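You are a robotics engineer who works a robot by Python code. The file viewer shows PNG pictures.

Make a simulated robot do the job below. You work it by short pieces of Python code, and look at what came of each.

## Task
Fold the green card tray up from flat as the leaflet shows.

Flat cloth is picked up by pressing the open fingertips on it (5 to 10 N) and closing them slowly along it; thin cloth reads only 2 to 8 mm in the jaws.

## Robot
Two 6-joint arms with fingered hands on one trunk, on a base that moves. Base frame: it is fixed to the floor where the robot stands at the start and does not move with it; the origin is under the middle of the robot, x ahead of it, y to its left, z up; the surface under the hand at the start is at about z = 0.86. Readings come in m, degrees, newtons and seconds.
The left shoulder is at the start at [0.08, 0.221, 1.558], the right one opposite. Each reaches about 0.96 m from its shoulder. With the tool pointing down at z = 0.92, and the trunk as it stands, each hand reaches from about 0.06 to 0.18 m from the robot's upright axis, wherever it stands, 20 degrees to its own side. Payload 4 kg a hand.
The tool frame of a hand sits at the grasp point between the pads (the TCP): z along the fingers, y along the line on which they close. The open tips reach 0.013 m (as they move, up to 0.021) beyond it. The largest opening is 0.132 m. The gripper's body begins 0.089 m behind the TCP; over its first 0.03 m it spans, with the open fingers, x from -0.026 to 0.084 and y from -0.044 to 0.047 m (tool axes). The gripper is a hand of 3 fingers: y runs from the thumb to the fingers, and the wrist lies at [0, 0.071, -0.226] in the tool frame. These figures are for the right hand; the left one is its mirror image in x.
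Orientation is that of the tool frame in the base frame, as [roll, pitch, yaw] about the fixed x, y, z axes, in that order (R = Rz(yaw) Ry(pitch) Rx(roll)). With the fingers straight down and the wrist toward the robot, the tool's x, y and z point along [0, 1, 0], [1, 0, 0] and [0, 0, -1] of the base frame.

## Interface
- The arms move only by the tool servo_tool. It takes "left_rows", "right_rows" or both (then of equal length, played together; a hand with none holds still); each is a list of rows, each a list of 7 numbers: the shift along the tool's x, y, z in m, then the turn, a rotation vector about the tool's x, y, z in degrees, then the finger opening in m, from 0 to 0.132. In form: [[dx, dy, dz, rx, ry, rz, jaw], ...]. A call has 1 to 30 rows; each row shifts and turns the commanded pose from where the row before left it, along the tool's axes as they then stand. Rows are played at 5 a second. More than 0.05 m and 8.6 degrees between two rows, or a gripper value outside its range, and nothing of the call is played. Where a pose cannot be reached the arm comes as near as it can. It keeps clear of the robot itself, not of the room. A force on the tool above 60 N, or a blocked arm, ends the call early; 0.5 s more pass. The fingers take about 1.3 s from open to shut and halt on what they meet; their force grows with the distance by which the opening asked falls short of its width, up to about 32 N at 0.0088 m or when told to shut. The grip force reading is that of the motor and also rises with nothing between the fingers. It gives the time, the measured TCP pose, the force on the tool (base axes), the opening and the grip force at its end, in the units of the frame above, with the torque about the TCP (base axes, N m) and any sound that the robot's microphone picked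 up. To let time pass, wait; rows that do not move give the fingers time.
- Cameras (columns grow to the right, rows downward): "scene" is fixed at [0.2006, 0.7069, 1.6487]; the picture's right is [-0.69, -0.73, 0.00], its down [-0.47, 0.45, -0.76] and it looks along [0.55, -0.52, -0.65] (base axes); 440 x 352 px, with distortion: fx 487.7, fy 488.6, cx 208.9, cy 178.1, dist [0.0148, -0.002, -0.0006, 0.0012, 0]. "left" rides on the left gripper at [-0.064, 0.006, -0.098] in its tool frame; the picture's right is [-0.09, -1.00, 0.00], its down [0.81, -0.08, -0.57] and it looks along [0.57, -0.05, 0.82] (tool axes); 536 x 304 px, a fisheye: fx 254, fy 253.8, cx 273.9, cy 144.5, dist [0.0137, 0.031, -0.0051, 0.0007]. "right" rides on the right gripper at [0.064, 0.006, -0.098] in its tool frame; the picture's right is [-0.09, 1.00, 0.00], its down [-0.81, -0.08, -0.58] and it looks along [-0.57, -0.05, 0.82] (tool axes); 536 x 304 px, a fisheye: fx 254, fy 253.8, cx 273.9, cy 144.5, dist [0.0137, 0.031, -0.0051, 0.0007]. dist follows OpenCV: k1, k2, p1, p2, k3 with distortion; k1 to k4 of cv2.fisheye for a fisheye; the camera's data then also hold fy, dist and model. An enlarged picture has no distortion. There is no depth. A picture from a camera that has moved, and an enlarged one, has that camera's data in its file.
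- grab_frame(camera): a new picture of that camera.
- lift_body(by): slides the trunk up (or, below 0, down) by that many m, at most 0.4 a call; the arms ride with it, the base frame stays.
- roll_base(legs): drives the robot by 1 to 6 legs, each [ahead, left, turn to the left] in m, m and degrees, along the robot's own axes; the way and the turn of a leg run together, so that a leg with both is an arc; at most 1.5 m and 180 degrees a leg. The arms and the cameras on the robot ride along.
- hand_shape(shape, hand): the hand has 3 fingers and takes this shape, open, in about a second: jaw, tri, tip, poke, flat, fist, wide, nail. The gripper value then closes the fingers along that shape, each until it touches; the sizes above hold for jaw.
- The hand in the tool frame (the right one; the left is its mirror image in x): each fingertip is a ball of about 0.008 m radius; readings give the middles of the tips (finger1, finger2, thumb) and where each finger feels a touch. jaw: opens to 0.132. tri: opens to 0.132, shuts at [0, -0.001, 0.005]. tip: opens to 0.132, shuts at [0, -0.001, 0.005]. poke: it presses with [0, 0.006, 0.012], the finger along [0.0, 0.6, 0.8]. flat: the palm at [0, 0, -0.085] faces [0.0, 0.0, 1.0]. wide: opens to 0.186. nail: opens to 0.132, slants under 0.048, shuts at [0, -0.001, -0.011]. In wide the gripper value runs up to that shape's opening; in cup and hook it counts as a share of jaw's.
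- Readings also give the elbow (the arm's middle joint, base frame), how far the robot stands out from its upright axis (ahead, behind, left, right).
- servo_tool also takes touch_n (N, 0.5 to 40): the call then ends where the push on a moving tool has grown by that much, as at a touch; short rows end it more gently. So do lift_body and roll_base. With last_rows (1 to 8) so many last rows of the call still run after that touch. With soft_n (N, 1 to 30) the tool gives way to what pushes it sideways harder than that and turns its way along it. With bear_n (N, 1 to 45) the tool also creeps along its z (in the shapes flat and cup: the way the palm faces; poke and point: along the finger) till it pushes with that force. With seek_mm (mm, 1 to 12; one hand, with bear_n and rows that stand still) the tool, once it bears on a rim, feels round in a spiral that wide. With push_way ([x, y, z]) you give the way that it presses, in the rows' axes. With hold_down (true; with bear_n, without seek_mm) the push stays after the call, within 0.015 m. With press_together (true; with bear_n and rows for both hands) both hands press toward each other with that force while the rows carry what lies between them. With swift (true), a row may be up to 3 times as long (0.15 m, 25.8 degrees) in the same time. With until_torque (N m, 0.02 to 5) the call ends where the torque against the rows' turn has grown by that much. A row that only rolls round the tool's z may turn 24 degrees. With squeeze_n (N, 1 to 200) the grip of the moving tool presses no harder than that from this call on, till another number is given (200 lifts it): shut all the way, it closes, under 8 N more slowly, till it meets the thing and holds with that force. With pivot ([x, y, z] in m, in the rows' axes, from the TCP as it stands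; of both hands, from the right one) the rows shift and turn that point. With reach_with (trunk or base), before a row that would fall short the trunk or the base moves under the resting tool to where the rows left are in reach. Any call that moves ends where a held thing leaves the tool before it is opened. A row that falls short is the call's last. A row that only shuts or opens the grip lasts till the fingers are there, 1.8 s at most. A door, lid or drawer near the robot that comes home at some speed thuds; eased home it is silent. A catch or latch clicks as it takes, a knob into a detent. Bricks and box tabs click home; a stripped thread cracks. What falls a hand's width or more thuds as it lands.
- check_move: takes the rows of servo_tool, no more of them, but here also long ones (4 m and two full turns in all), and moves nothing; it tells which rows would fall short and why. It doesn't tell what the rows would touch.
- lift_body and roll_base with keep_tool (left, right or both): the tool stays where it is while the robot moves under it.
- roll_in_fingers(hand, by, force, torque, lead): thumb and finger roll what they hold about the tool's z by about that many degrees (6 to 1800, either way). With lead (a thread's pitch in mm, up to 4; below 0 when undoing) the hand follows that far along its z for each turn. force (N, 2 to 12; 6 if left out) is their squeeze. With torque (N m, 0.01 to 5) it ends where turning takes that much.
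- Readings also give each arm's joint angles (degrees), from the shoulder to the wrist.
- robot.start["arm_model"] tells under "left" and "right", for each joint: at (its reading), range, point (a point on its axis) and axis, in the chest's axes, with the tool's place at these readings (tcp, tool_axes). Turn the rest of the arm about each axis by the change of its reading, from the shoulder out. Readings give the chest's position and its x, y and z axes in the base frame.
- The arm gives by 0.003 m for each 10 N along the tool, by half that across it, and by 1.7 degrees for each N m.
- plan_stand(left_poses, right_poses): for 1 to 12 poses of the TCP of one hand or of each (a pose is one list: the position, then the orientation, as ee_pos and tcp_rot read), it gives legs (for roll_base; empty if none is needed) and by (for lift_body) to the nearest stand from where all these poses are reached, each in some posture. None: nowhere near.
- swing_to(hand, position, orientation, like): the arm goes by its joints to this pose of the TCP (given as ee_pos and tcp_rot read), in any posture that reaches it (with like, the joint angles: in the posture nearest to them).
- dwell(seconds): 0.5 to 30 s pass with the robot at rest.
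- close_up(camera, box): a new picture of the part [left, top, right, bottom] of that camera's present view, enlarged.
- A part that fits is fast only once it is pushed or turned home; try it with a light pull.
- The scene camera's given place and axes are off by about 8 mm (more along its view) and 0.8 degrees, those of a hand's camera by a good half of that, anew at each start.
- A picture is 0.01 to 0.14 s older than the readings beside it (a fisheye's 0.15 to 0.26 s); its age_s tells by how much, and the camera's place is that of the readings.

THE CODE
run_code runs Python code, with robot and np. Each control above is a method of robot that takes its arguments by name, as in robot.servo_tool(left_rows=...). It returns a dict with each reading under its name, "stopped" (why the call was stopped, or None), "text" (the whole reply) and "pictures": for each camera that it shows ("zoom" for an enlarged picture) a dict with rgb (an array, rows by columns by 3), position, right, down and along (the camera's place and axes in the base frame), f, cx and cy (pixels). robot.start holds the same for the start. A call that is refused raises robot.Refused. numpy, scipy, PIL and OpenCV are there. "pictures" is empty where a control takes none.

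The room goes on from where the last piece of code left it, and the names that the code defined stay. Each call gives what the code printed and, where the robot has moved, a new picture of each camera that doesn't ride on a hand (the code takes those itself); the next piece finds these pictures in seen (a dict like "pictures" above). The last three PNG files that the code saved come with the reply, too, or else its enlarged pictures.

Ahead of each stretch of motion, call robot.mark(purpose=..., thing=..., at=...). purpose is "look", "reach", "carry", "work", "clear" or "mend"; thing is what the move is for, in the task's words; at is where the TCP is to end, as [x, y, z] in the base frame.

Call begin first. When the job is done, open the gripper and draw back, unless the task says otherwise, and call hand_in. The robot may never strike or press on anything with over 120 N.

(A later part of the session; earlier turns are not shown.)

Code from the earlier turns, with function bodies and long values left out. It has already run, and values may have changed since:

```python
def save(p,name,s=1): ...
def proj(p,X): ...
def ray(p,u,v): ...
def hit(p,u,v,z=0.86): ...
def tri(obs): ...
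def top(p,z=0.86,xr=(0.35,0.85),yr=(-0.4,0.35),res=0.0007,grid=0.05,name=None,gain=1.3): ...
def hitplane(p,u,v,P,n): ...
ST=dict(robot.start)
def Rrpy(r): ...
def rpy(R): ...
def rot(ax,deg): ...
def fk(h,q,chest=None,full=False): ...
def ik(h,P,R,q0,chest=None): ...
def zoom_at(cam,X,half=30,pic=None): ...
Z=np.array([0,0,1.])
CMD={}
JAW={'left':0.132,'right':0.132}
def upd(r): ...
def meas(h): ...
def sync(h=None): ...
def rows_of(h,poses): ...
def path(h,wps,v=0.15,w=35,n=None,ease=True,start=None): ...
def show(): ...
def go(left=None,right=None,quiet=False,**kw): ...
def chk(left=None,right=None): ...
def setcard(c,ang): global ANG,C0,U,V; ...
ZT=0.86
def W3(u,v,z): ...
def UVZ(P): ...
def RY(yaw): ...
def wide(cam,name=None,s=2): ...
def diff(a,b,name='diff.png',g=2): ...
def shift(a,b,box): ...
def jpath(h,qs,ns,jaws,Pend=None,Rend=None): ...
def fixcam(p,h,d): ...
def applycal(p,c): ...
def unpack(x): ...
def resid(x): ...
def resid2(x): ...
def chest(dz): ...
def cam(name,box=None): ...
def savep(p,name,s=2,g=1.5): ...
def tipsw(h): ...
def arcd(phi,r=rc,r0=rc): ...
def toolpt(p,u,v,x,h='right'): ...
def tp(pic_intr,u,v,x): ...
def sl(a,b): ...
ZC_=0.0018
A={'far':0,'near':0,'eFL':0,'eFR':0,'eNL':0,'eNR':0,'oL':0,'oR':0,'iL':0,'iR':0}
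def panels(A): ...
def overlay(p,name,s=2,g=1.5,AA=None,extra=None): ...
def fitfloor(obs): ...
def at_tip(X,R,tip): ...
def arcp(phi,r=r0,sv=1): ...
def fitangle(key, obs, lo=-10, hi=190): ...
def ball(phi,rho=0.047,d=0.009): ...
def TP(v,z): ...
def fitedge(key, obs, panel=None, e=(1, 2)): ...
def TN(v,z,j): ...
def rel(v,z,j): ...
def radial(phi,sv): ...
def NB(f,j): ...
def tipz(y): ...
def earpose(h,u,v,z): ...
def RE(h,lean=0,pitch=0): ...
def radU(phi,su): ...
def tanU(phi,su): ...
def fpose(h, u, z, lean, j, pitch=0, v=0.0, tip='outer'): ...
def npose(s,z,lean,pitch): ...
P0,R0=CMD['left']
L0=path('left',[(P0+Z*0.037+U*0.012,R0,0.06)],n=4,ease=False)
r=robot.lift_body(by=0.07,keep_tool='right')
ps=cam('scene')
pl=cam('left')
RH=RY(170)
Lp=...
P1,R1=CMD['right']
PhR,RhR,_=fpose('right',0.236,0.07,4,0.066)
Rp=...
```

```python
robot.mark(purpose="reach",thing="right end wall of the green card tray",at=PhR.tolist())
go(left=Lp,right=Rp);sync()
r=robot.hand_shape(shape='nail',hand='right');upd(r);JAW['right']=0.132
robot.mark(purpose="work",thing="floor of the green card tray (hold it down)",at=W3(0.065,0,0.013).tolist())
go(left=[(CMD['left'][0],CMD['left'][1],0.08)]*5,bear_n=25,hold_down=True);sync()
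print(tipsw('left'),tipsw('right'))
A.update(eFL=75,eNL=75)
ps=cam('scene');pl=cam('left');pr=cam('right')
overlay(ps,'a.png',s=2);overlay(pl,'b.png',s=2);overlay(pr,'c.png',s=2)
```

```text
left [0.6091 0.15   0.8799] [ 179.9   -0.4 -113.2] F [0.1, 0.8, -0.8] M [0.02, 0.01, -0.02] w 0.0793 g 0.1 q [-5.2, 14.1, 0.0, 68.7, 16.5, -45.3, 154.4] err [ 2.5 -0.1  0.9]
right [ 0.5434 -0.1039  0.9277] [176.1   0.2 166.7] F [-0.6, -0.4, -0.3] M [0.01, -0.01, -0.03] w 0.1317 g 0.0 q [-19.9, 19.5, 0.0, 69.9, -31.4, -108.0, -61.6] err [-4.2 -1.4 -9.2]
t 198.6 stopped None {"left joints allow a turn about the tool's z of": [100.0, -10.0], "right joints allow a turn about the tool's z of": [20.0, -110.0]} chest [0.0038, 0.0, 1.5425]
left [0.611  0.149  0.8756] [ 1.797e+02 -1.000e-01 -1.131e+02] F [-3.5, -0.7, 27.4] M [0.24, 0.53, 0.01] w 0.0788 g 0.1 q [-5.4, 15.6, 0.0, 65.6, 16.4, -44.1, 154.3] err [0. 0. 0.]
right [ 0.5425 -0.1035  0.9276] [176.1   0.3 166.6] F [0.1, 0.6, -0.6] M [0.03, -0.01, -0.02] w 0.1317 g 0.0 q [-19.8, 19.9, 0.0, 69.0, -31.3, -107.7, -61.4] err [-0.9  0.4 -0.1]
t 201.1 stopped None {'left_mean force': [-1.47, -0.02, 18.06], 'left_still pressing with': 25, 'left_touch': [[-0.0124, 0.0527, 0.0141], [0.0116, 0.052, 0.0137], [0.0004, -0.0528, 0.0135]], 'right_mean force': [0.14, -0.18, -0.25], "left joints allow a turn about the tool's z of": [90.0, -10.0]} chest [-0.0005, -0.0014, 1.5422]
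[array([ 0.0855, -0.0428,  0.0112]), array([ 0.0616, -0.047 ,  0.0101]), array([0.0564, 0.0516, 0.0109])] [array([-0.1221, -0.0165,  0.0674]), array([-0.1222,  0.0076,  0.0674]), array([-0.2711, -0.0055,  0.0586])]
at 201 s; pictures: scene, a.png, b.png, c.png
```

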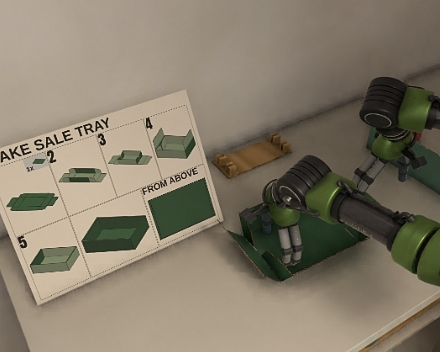

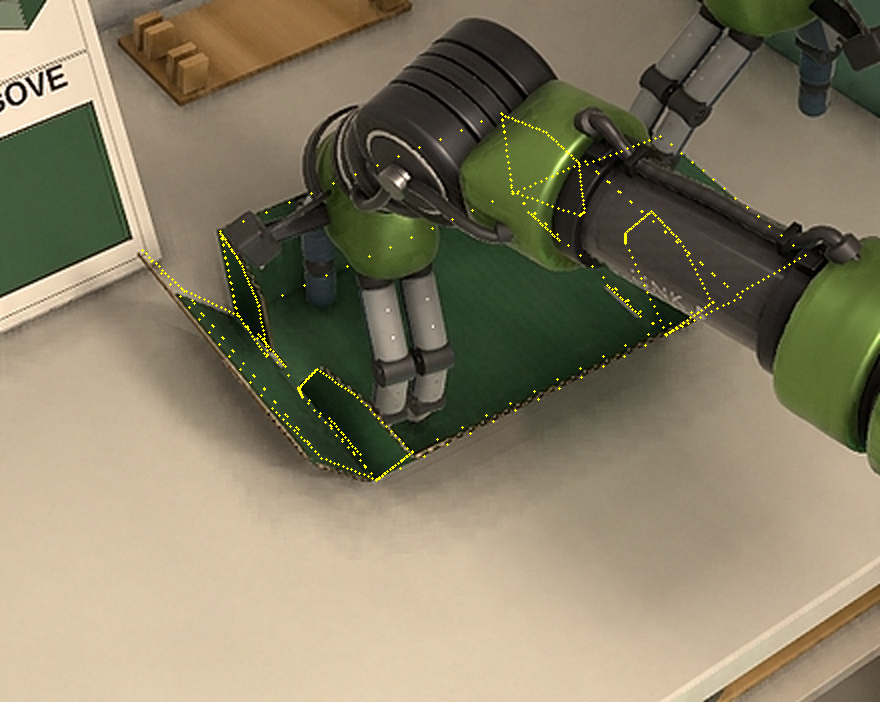

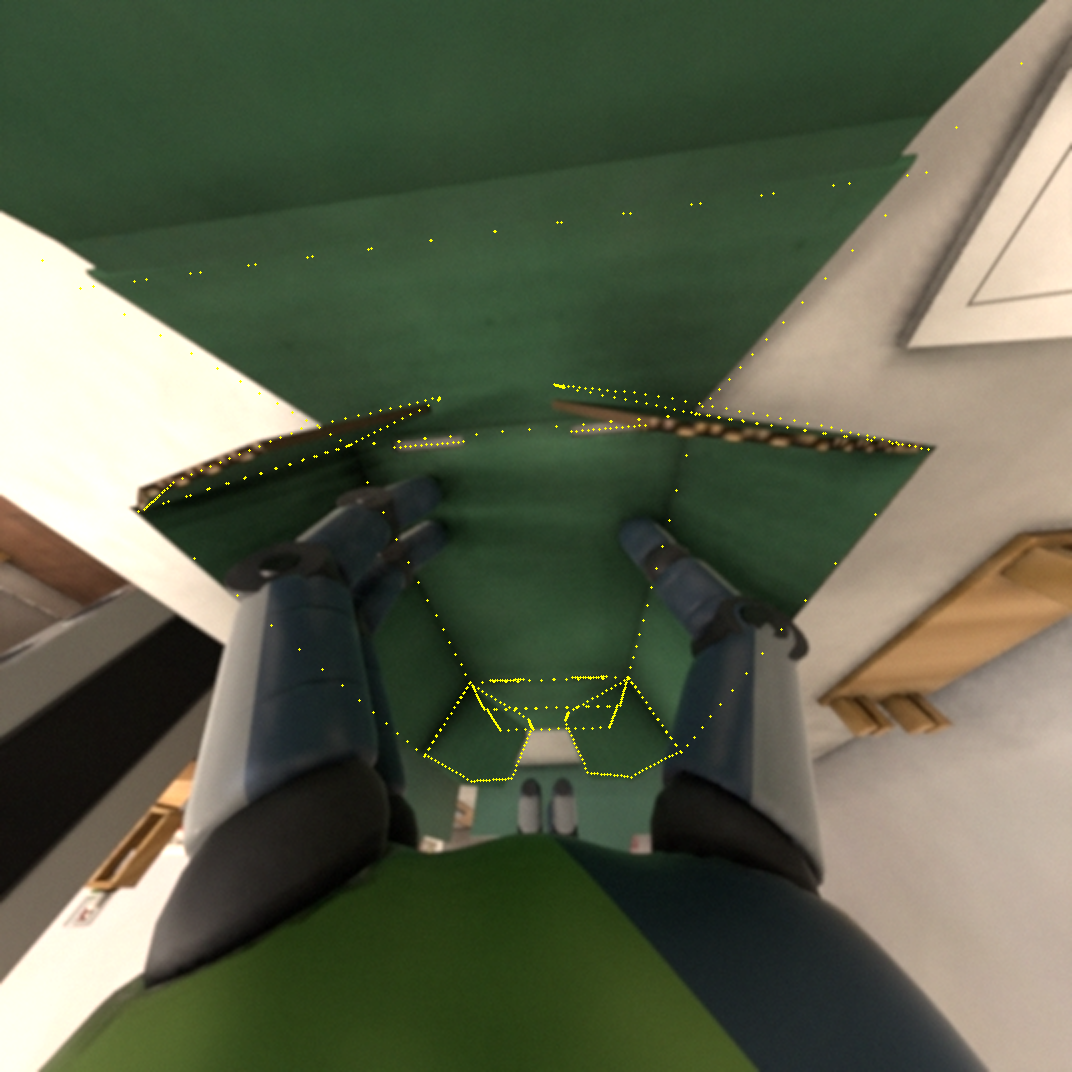

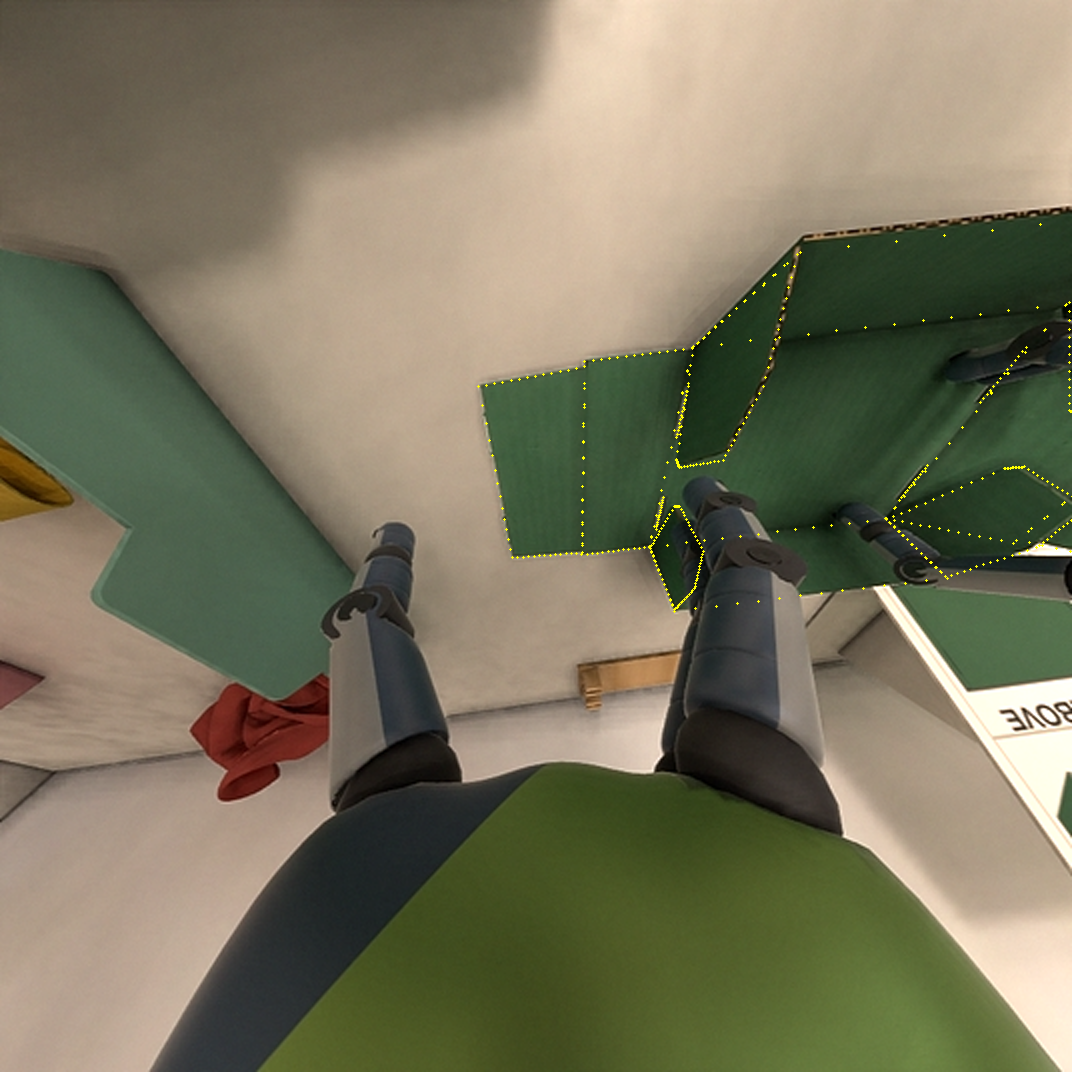

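```python
pz=cam('right',[190,40,330,180]);overlay(pz,'a.png',s=2,g=1.5)
pz2=cam('left',[380,0,536,156]);savep(pz2,'b.png',s=2,g=2.0)
pz3=cam('right',[250,30,400,130]);savep(pz3,'c.png',s=2,g=2.0)
```

```text
at 201 s; pictures: a.png, b.png, c.png
```

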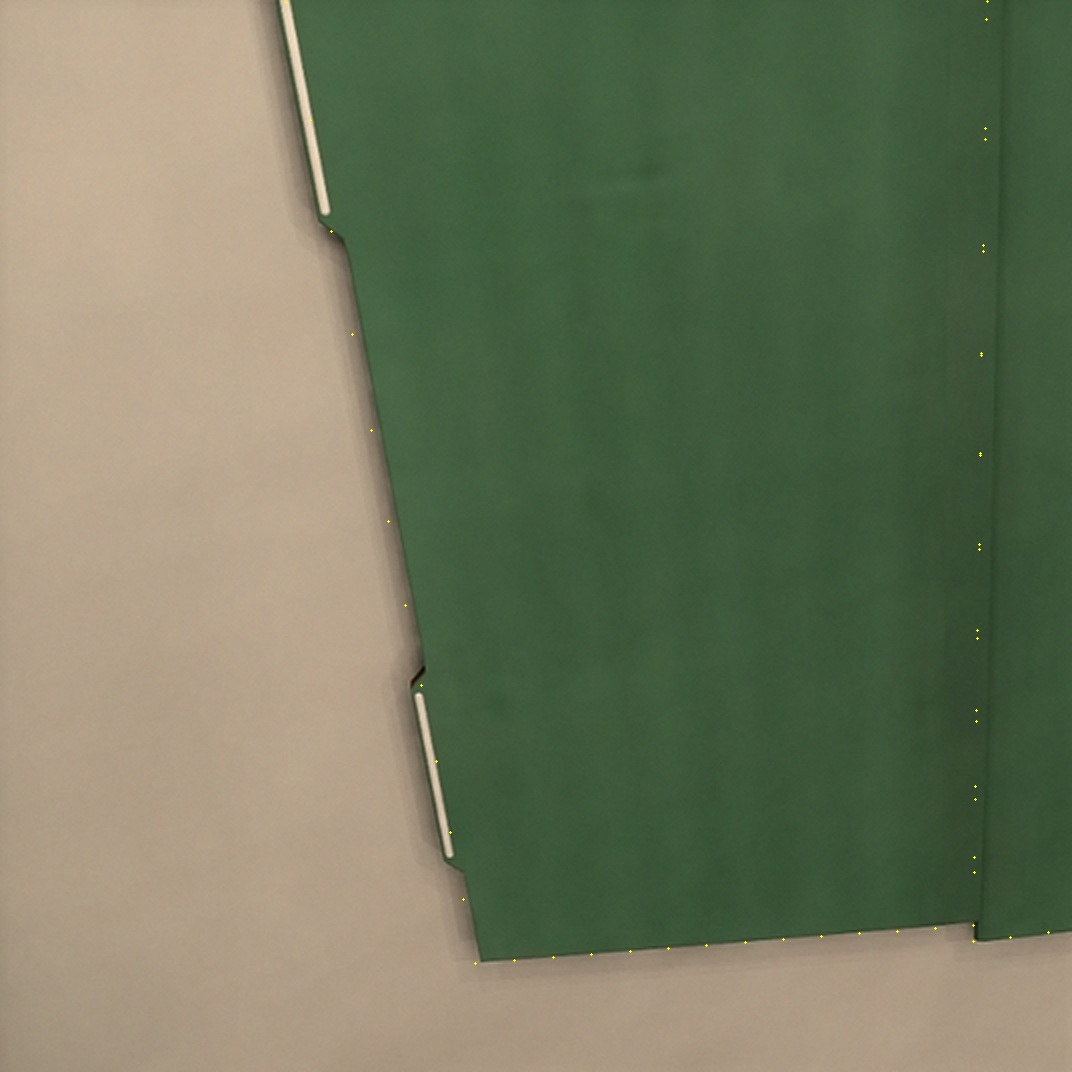

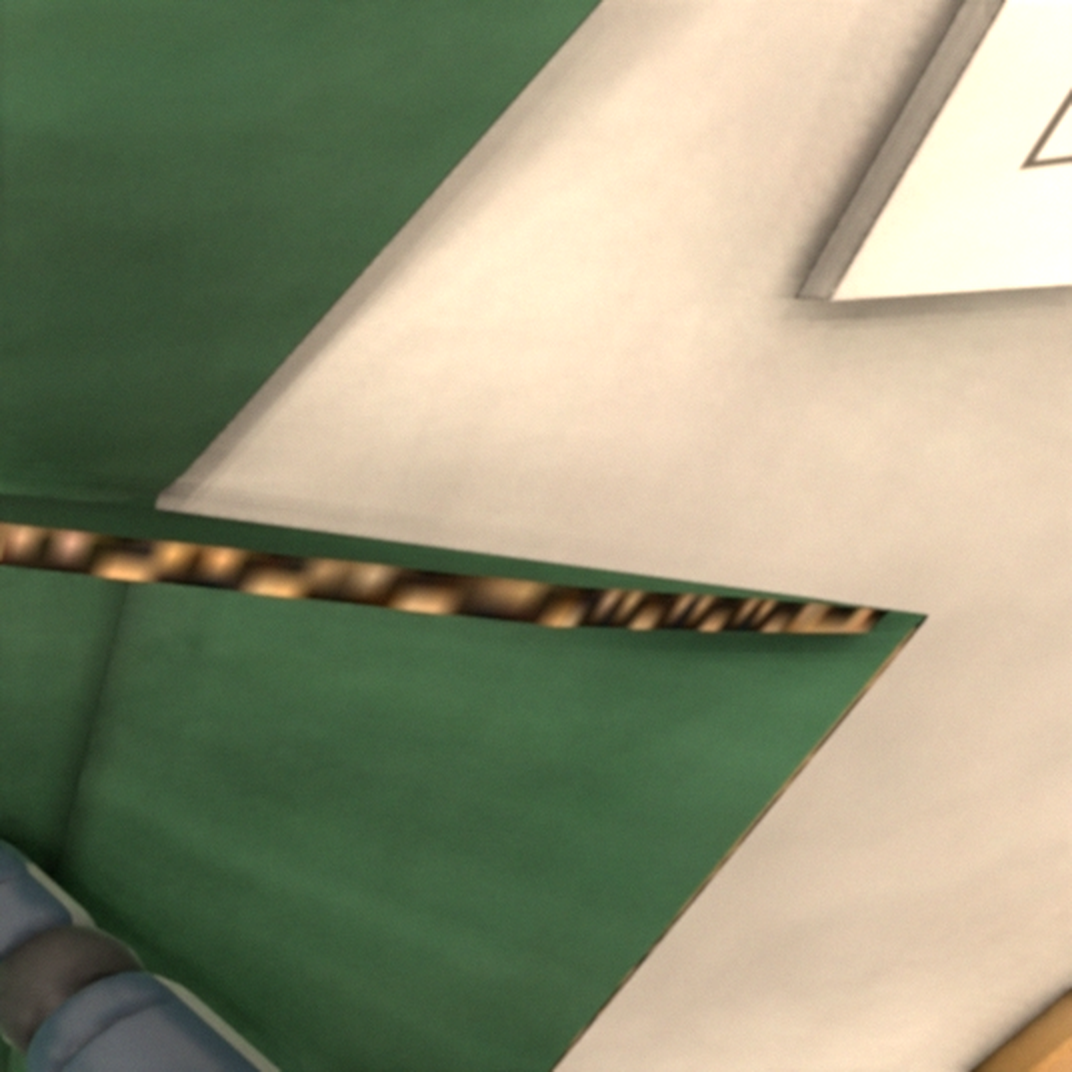

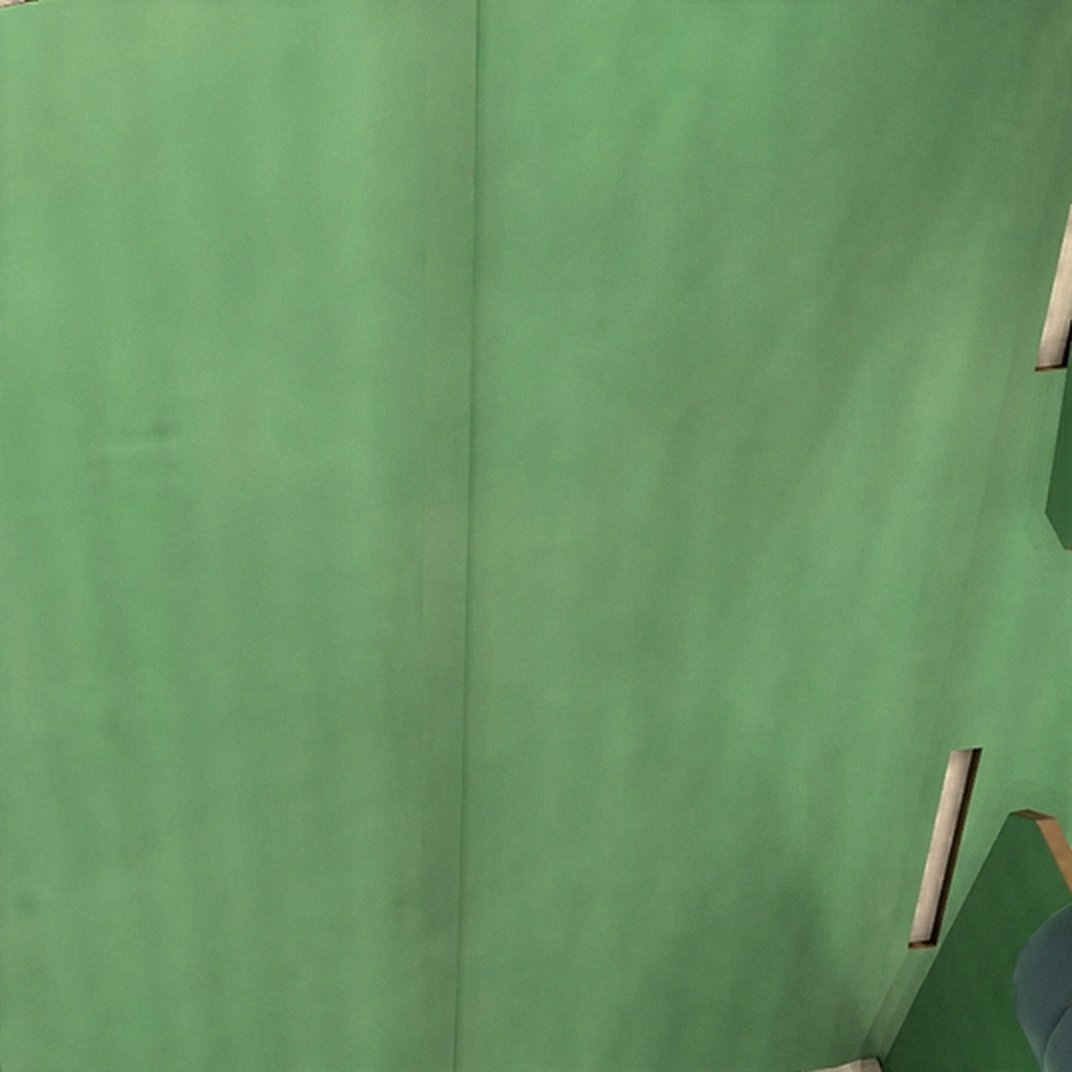

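```python
def hh(p,u,v,z=0.0018): return UVZ(hit(p,(u+.5)/2-.5,(v+.5)/2-.5,ZT+z)).round(4)
for uv in[(469,500),(423,500),(966,600),(866,1057),(950,750),(982,748),(1036,370),(880,1060)]: print(uv,hh(pz3,*uv))
e1=hh(pz,345,240);e2=hh(pz,425,667);print(e1,e2)
ue=-(e1[0]+e2[0])/2;ve=(e1[1]+e2[1])/2
Pd,RNr,_=fpose('right',ue+0.012,0.0135,4,0.066,v=ve)
Rp=path('right',[(Pd+Z*0.025,RNr,0.066),(Pd,RNr,0.066)],v=0.08)
c=chk(right=Rp)
if 'every row' in c['text']:
    robot.mark(purpose="reach",thing="right end wall of the green card tray",at=Pd.tolist())
    go(right=Rp)
    print(tipsw('right'),ST['right_fingertips'])
    pr=cam('right');overlay(pr,'a.png',s=2)
```

```text
(469, 500) [-0.1618 -0.0155  0.0018]
(423, 500) [-0.1667 -0.016   0.0018]
(966, 600) [-0.1048  0.0027  0.0018]
(866, 1057) [-0.1053  0.0681  0.0018]
(950, 750) [-0.1029  0.0217  0.0018]
(982, 748) [-0.099   0.022   0.0018]
(1036, 370) [-0.1025 -0.0221  0.0018]
(880, 1060) [-0.1033  0.0689  0.0018]
[-0.2219 -0.0233  0.0018] [-0.2222  0.0221  0.0018]
every row is in reach
right fingertips at the last pose, as now bent (base frame): [[0.554, -0.025, 0.881], [0.577, -0.03, 0.881], [0.532, -0.173, 0.872]]
left [0.6094 0.1498 0.8753] [ 1.797e+02 -1.000e-01 -1.131e+02] F [-6.4, 1.6, 25.8] M [0.2, 0.5, 0.03] w 0.0797 g 0.1 q [-5.3, 15.4, 0.0, 66.0, 16.4, -44.3, 154.3] err [-1.6  0.8 -0.3]
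right [ 0.5473 -0.0996  0.8808] [175.9  -0.3 167.1] F [0.2, -0.4, 0.7] M [0.0, -0.04, 0.01] w 0.066 g 0.0 q [-19.9, 23.2, 0.0, 56.0, -29.9, -99.3, -56.9] err [-0.1  0.9  0.4]
t 203.9 stopped None {'left_still pressing with': 25, 'left_touch': [[-0.0124, 0.0504, 0.0143], [0.0107, 0.0507, 0.0134], [-0.0005, -0.055, 0.0124]], "right joints allow a turn about the tool's z of": [240.0, -110.0]} chest [-0.0007, -0.001, 1.5421]
[array([-0.1504, -0.0131,  0.0224]), array([-0.15  ,  0.0101,  0.0215]), array([-0.2332, -0.0006,  0.0178])] [[0.012, 0.0413, 0.0014], [-0.0112, 0.0415, 0.0022], [-0.0001, -0.0417, 0.0]]
at 204 s; pictures: scene, a.png
```

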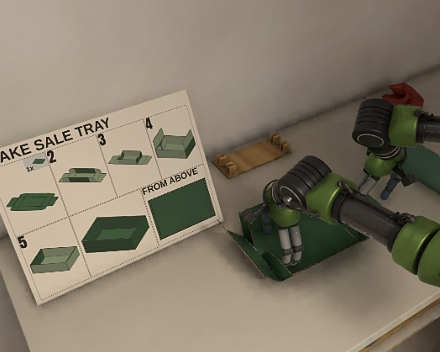

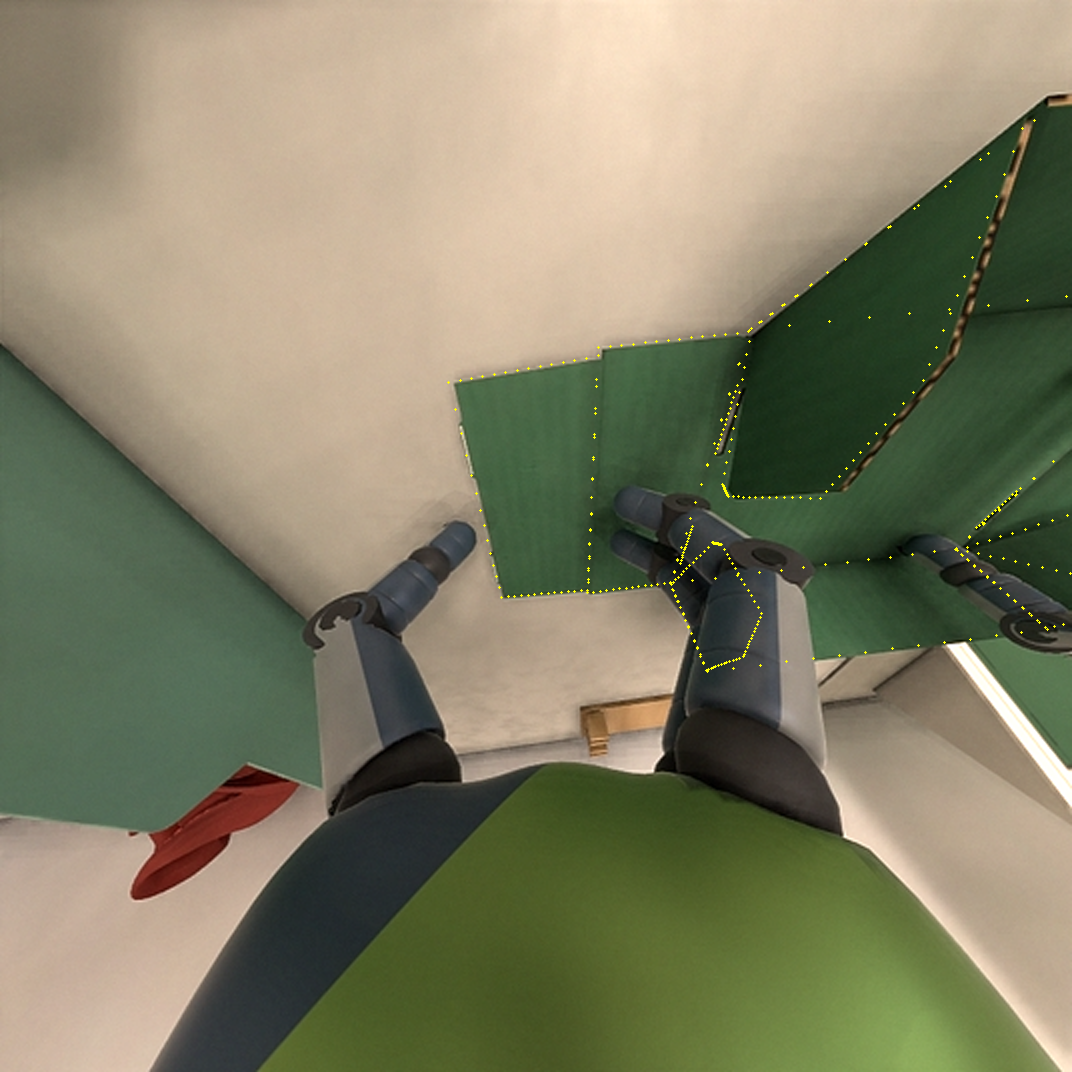

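```python
sync('right');P,R=CMD['right']
P=P-Z*0.003
rows=[(P,R,0.066)]*3+[(P+U*d,R,0.066) for d in(0.003,0.006,0.009,0.012,0.014,0.0155,0.016,0.016)]
robot.mark(purpose="work",thing="right end wall of the green card tray",at=(P+U*0.016-Z*0.005).tolist())
go(right=rows,bear_n=3.5,push_way=(R.T@-Z).tolist())
print(tipsw('right'),ST['right_fingertips'])
pr=cam('right',[170,80,290,190]);overlay(pr,'a.png',s=2,g=1.5)
```

```text
left [0.6113 0.1497 0.8763] [ 1.799e+02 -1.000e-01 -1.132e+02] F [-2.8, 0.4, 24.6] M [0.16, 0.4, -0.02] w 0.0777 g 1.3 q [-5.3, 15.5, 0.0, 65.7, 16.5, -44.0, 154.2] err [0.3 0.7 0.7]
right [ 0.5522 -0.0859  0.8745] [176.2  -0.2 167.2] F [-0.3, -2.4, 3.4] M [-0.14, 0.05, -0.05] w 0.0663 g 0.0 q [-21.4, 25.9, 0.0, 50.4, -29.4, -97.8, -54.1] err [0. 0. 0.]
t 206.5 stopped None {'left_still pressing with': 25, 'left_touch': [[-0.0113, 0.052, 0.0136], [0.0115, 0.0519, 0.0137], [0.0005, -0.0521, 0.0129]], 'right_touch': [None, None, [-0.0013, -0.0438, 0.0091]], "right joints allow a turn about the tool's z of": [230.0, -110.0]} chest [-0.0002, -0.0016, 1.5421]
[array([-0.1359, -0.0115,  0.0159]), array([-0.1356,  0.0117,  0.015 ]), array([-0.2188,  0.0011,  0.0117])] [[0.012, 0.0413, 0.0014], [-0.0112, 0.0415, 0.0022], [-0.0001, -0.0417, 0.0]]
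at 207 s; pictures: scene, a.png
```

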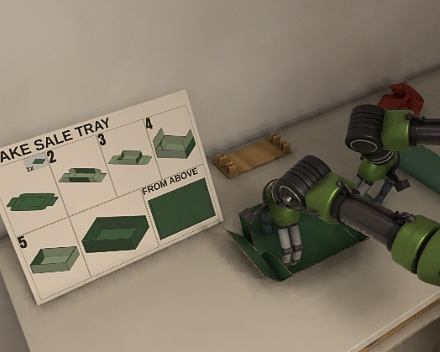

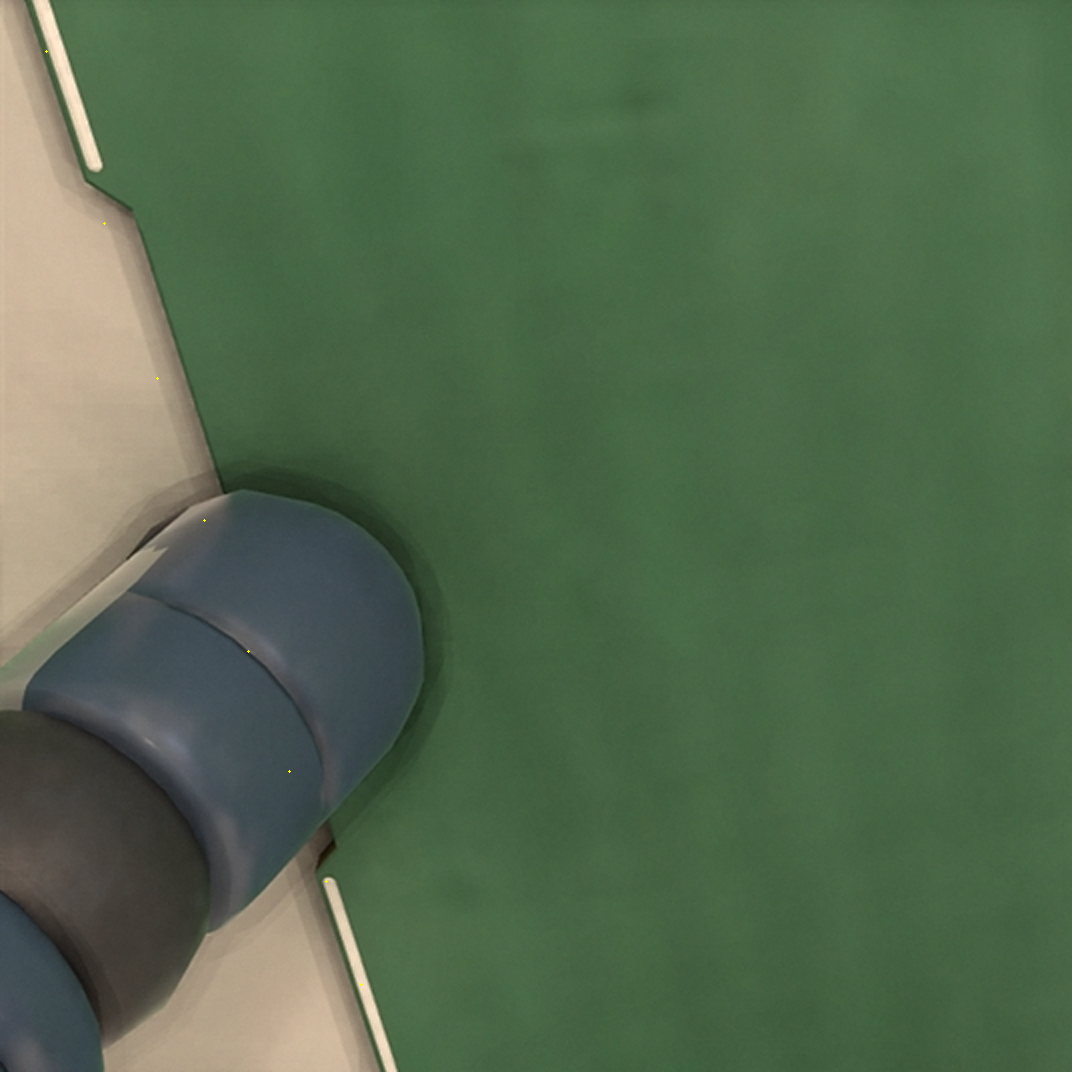

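```python
P,R=CMD['right']
rows=[(P+U*d,R,0.066) for d in(0.001,0.002,0.003,0.0035)]
go(right=rows,bear_n=4,push_way=(R.T@-Z).tolist())
print(tipsw('right'),ST['right_fingertips'])
pr=cam('right',[170,80,290,190]);overlay(pr,'a.png',s=2,g=1.5)
```

```text
left [0.6113 0.1497 0.8763] [ 179.9    0.  -113.2] F [-2.1, 1.2, 24.4] M [0.18, 0.44, -0.05] w 0.0777 g 0.8 q [-5.3, 15.6, 0.0, 65.7, 16.5, -44.0, 154.1] err [0.3 0.7 0.7]
right [ 0.5517 -0.0844  0.8731] [ 1.763e+02 -1.000e-01  1.671e+02] F [-1.2, -5.0, 3.6] M [-0.2, 0.05, -0.03] w 0.0664 g 0.0 q [-21.6, 26.2, 0.0, 49.9, -29.4, -97.8, -53.8] err [0. 0. 0.]
t 207.9 stopped None {'left_still pressing with': 25, 'left_touch': [[-0.0123, 0.0527, 0.014], [0.0109, 0.0515, 0.0139], [-0.0005, -0.0517, 0.0135]], 'right_touch': [None, None, [-0.0017, -0.0454, 0.0088]], "right joints allow a turn about the tool's z of": [230.0, -110.0]} chest [0.0, -0.0012, 1.5424]
[array([-0.1346, -0.0123,  0.0144]), array([-0.1342,  0.0109,  0.0136]), array([-2.194e-01, -1.000e-04,  1.050e-02])] [[0.012, 0.0413, 0.0014], [-0.0112, 0.0415, 0.0022], [0.0002, -0.0437, -0.0002]]
at 208 s; pictures: scene, a.png
```

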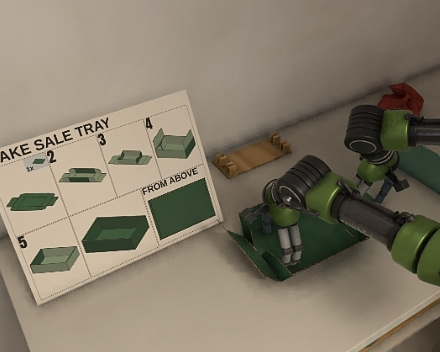

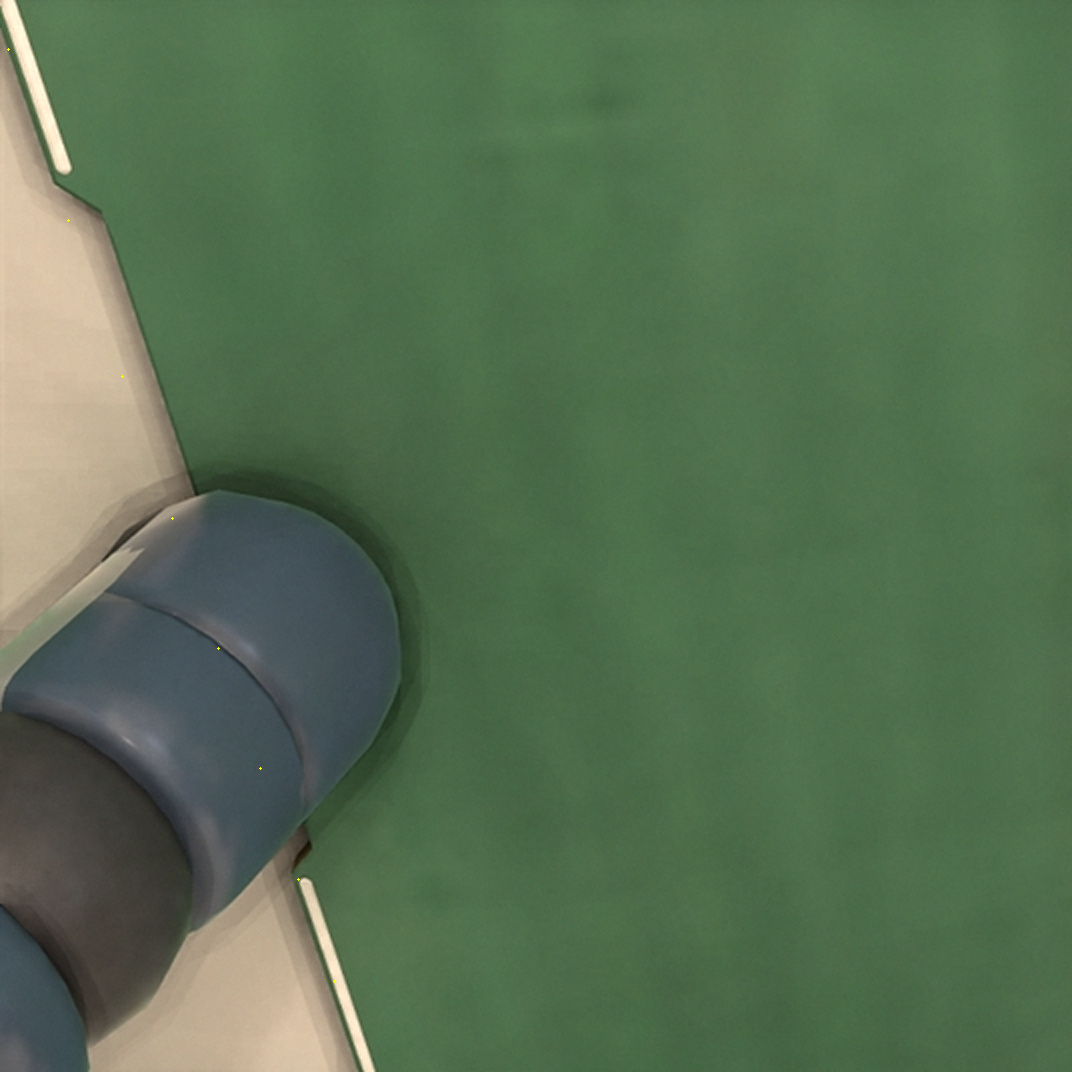

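```python
P,R=CMD['right']
ds=[0,0.001,0.003,0.006,0.010,0.015,0.02,0.025,0.031,0.037,0.042,0.047,0.052,0.056,0.060,0.064,0.067]
rows=[(P+tanU(25,-1)*d,R,0.066) for d in ds]
c=chk(right=rows)
if 'every row' in c['text']:
    robot.mark(purpose="work",thing="right end wall of the green card tray",at=rows[-1][0].tolist())
    go(right=rows,bear_n=6.5,push_way=(R.T@radU(25,-1)).tolist())
    print(tipsw('right'),ST['right_fingertips'])
    ps=cam('scene',[300,120,440,232]);pr=cam('right');overlay(pr,'a.png',s=2);overlay(ps,'b.png',s=2)
```

```text
every row is in reach
right fingertips at the last pose, as now bent (base frame): [[0.556, -0.011, 0.934], [0.58, -0.016, 0.934], [0.549, -0.096, 0.93]]
left [0.6113 0.1498 0.8762] [ 1.798e+02 -1.000e-01 -1.132e+02] F [-2.3, -0.2, 25.4] M [0.18, 0.5, -0.01] w 0.0778 g 0.6 q [-5.4, 15.5, 0.0, 65.8, 16.5, -44.1, 154.2] err [0.3 0.8 0.6]
right [ 0.5594 -0.0572  0.9342] [ 1.760e+02 -1.000e-01  1.671e+02] F [-0.2, -0.7, 0.4] M [0.0, -0.06, 0.01] w 0.0663 g 0.0 q [-23.9, 25.8, 0.0, 61.0, -29.5, -107.9, -57.2] err [0. 0. 0.]
t 211.7 stopped None {'left_still pressing with': 25, 'left_touch': [[-0.012, 0.0521, 0.0144], [0.0109, 0.0509, 0.0134], [-0.0014, -0.052, 0.0132]], "right joints allow a turn about the tool's z of": [20.0, -110.0]} chest [-0.0002, -0.001, 1.5426]
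[array([-0.1063, -0.011 ,  0.0757]), array([-0.106 ,  0.0122,  0.0749]), array([-0.1891,  0.0013,  0.0711])] [[0.012, 0.0413, 0.0014], [-0.0112, 0.0415, 0.0022], [0.0001, -0.0416, 0.0002]]
at 212 s; pictures: scene, a.png, b.png
```

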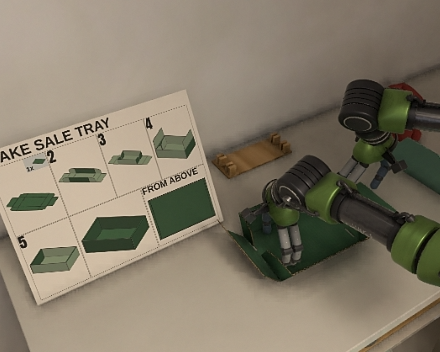

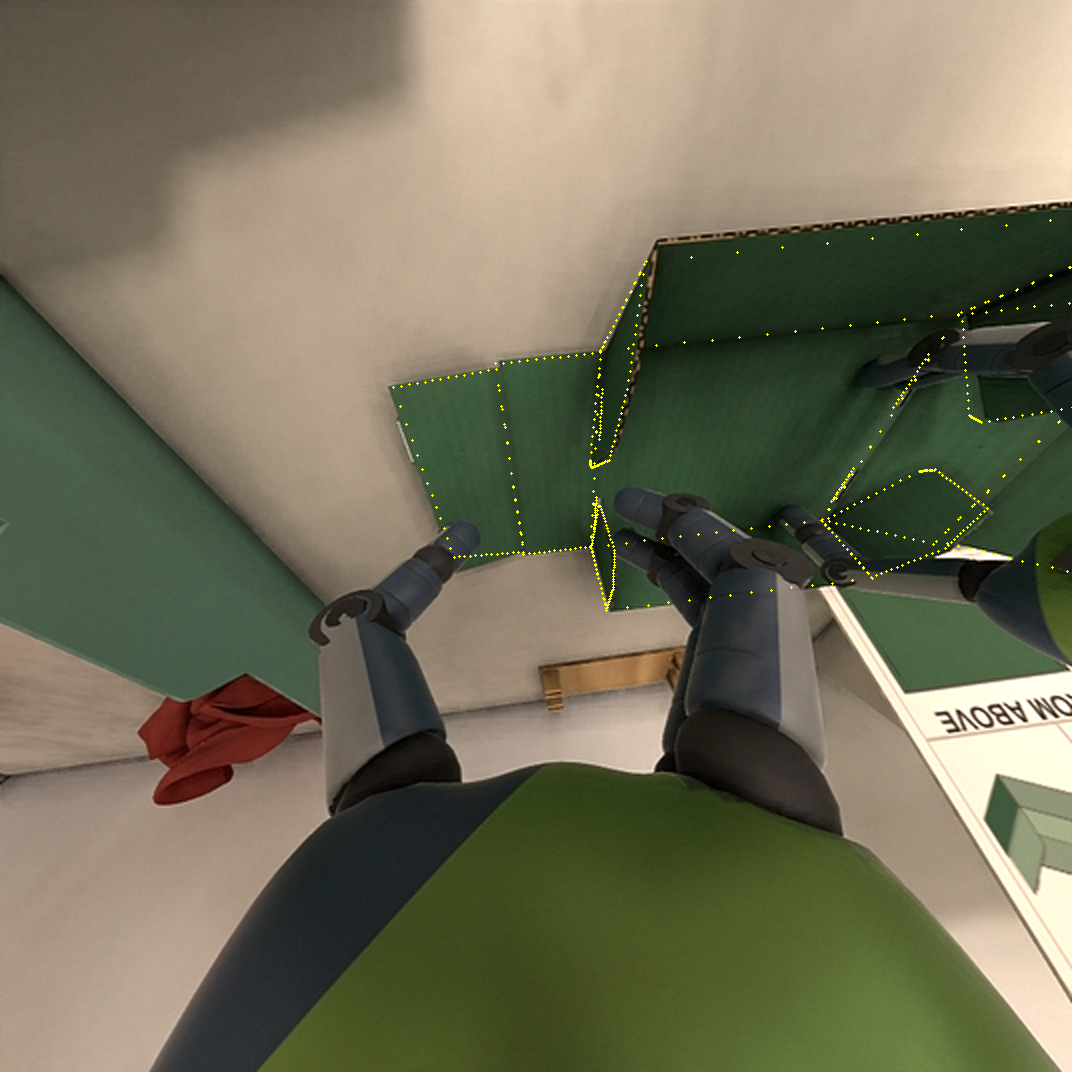

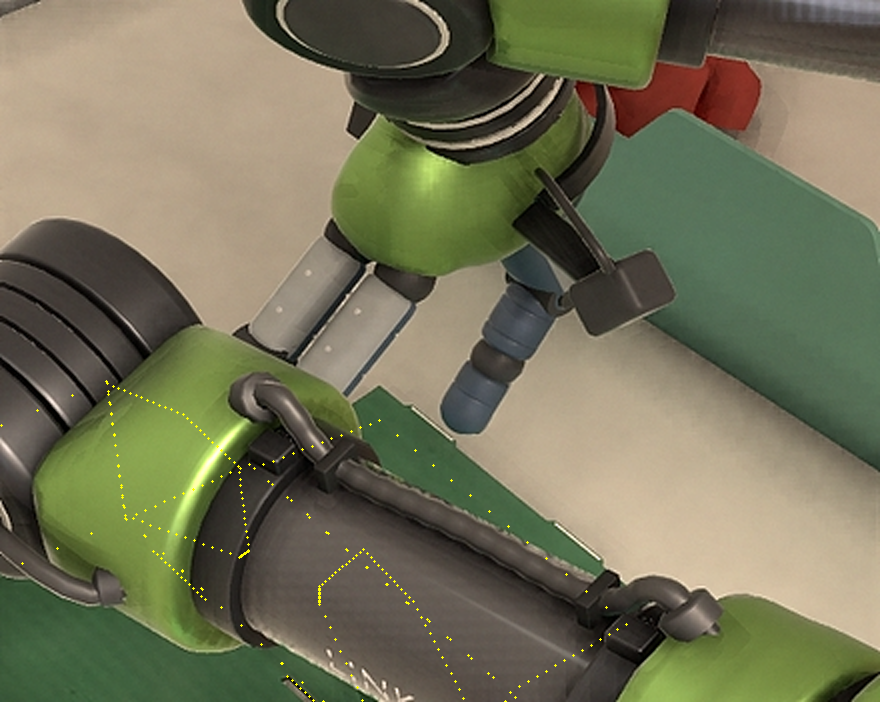

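```python
_panels0=panels
HO=0.1058;LO=0.057;LR=0.005;LI=0.0553
def chain(o,b,b1=None):
    b1=b/2 if b1 is None else b1
    d=lambda a:np.array([np.cos(np.radians(a)),np.sin(np.radians(a))])
    p0=np.array([0,ZC_]);p1=p0+LO*d(o);p2=p1+LR*d(o+b1);p3=p2+LI*d(o+b);return p0,p1,p2,p3
def panels(A):
    out=_panels0(A);F=lambda pts:np.array([W3(*p) for p in pts])
    for s,su in(('L',1),('R',-1)):
        p0,p1,p2,p3=chain(A['o'+s],A['i'+s],A.get('r'+s))
        q=lambda p,v:(su*(HO+p[0]),v,p[1])
        out['o'+s]=F([q(p0,0.069),q(p1,0.069),q(p1,-0.069),q(p0,-0.069)])
        out['i'+s]=F([q(p2,0.0664),q(p3,0.063),q(p3,-0.063),q(p2,-0.0664)])
    return out
fitangle('iR',[(ps,380,386,2,'iR',1),(pr,389,386,2,'iR',2)])
print(chain(0,A['iR']))
overlay(ps,'b.png',s=2)
pz=cam('right',[150,30,330,200]);overlay(pz,'a.png',s=2)
```

```text
iR 18.6 [ 3.   0.4 -4.6  3.3]
(array([0.    , 0.0018]), array([0.057 , 0.0018]), array([0.06193422, 0.0026084 ]), array([0.11434309, 0.02025494]))
at 212 s; pictures: b.png, a.png
```

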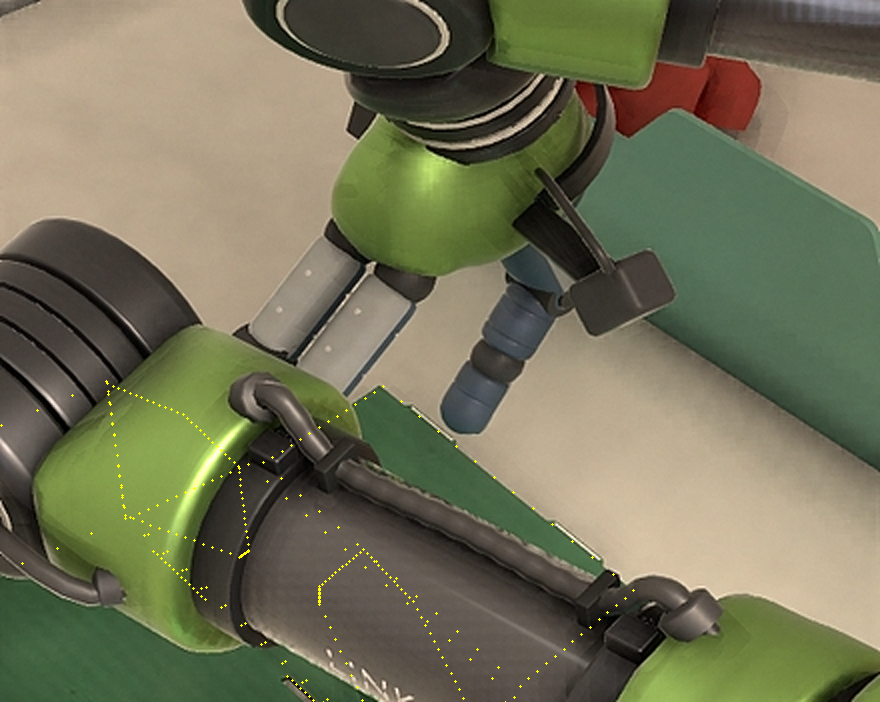

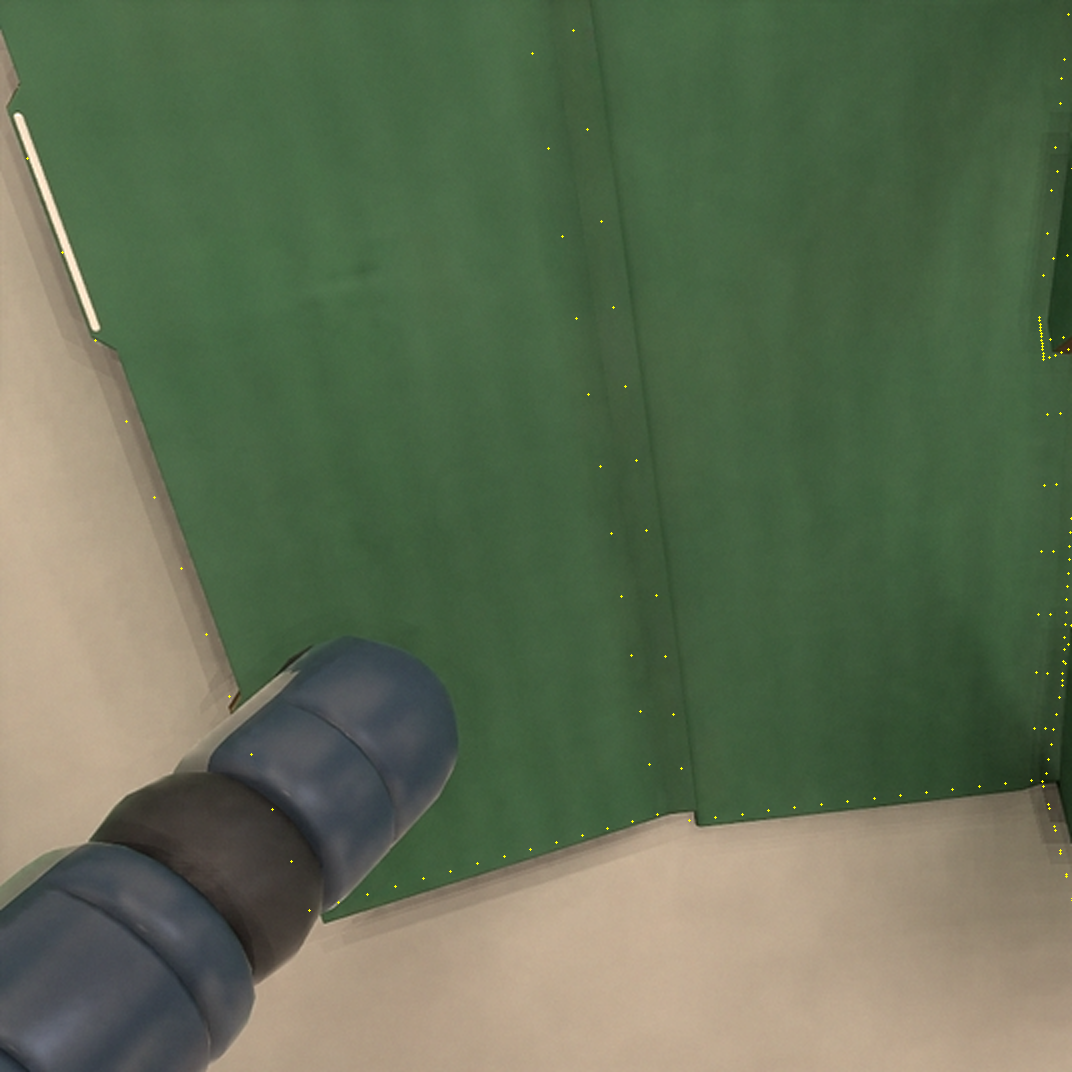

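```python
r=robot.hand_shape(shape='jaw',hand='right');upd(r);JAW['right']=0.132;sync('right')
j=0.04
pre=[fpose('right',0.222,0.055,7,0.07),fpose('right',0.235,0.028,11,j),fpose('right',0.231,0.0135,12,j),fpose('right',0.222,0.0125,12,j)]
wps=[]
for a,rho,le,pi in[(7,0.109,12,0),(12,0.104,12,0),(21,0.101,12,2),(35,0.099,12,4),(50,0.099,12,7),(65,0.099,13,9),(80,0.099,14,10),(93,0.099,15,11),(104,0.098,15,11)]:
    wps.append(fpose('right',HO+rho*np.cos(np.radians(a)),rho*np.sin(np.radians(a))+0.001,le,j,pi))
R1=path('right',pre,v=0.075);R2=path('right',wps,v=0.06,start=R1[-1])
print(len(R1),len(R2));c=chk(right=(R1+R2)[:30])
```

```text
10 17
every row is in reach
right fingertips at the last pose, as now bent (base frame): [[0.579, 0.109, 0.977], [0.602, 0.103, 0.982], [0.564, -0.034, 0.944]]
at 213 s; pictures: scene
```

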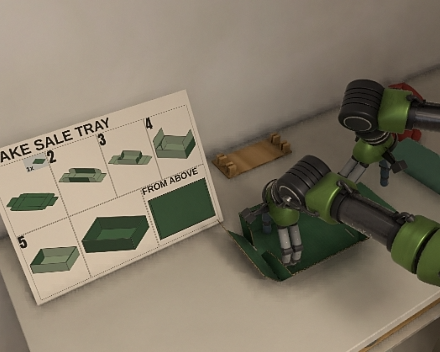

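```python
robot.mark(purpose="reach",thing="right end wall of the green card tray",at=R1[-1][0].tolist())
go(right=R1)
print(tipsw('right'),ST['right_fingertips'])
pr=cam('right');overlay(pr,'a.png',s=2)
```

```text
left [0.6113 0.1498 0.8762] [ 1.798e+02 -1.000e-01 -1.132e+02] F [-2.6, -0.1, 24.2] M [0.13, 0.41, 0.04] w 0.0779 g 0.6 q [-5.3, 15.5, 0.0, 65.8, 16.5, -44.0, 154.2] err [0.3 0.8 0.6]
right [ 0.5462 -0.1012  0.8815] [168.2   0.  166.7] F [-0.9, 0.3, -0.1] M [0.0, 0.02, -0.01] w 0.0394 g 0.1 q [-16.7, 18.9, 0.0, 63.6, -24.3, -96.8, -59.8] err [-1.3  1.4 -0.9]
t 215.1 stopped None {'left_still pressing with': 25, 'left_touch': [[-0.0116, 0.0517, 0.0141], [0.0111, 0.0519, 0.0138], [-0.0002, -0.0515, 0.0128]], "right joints allow a turn about the tool's z of": [240.0, -100.0]} chest [-0.0003, -0.0012, 1.5426]
[array([-0.1646, -0.014 ,  0.0217]), array([-0.165 ,  0.011 ,  0.0224]), array([-0.2208, -0.0022,  0.0123])] [[0.0125, 0.0282, 0.0057], [-0.0125, 0.0281, 0.0049], [0.0005, -0.0287, 0.0034]]
at 215 s; pictures: scene, a.png
```

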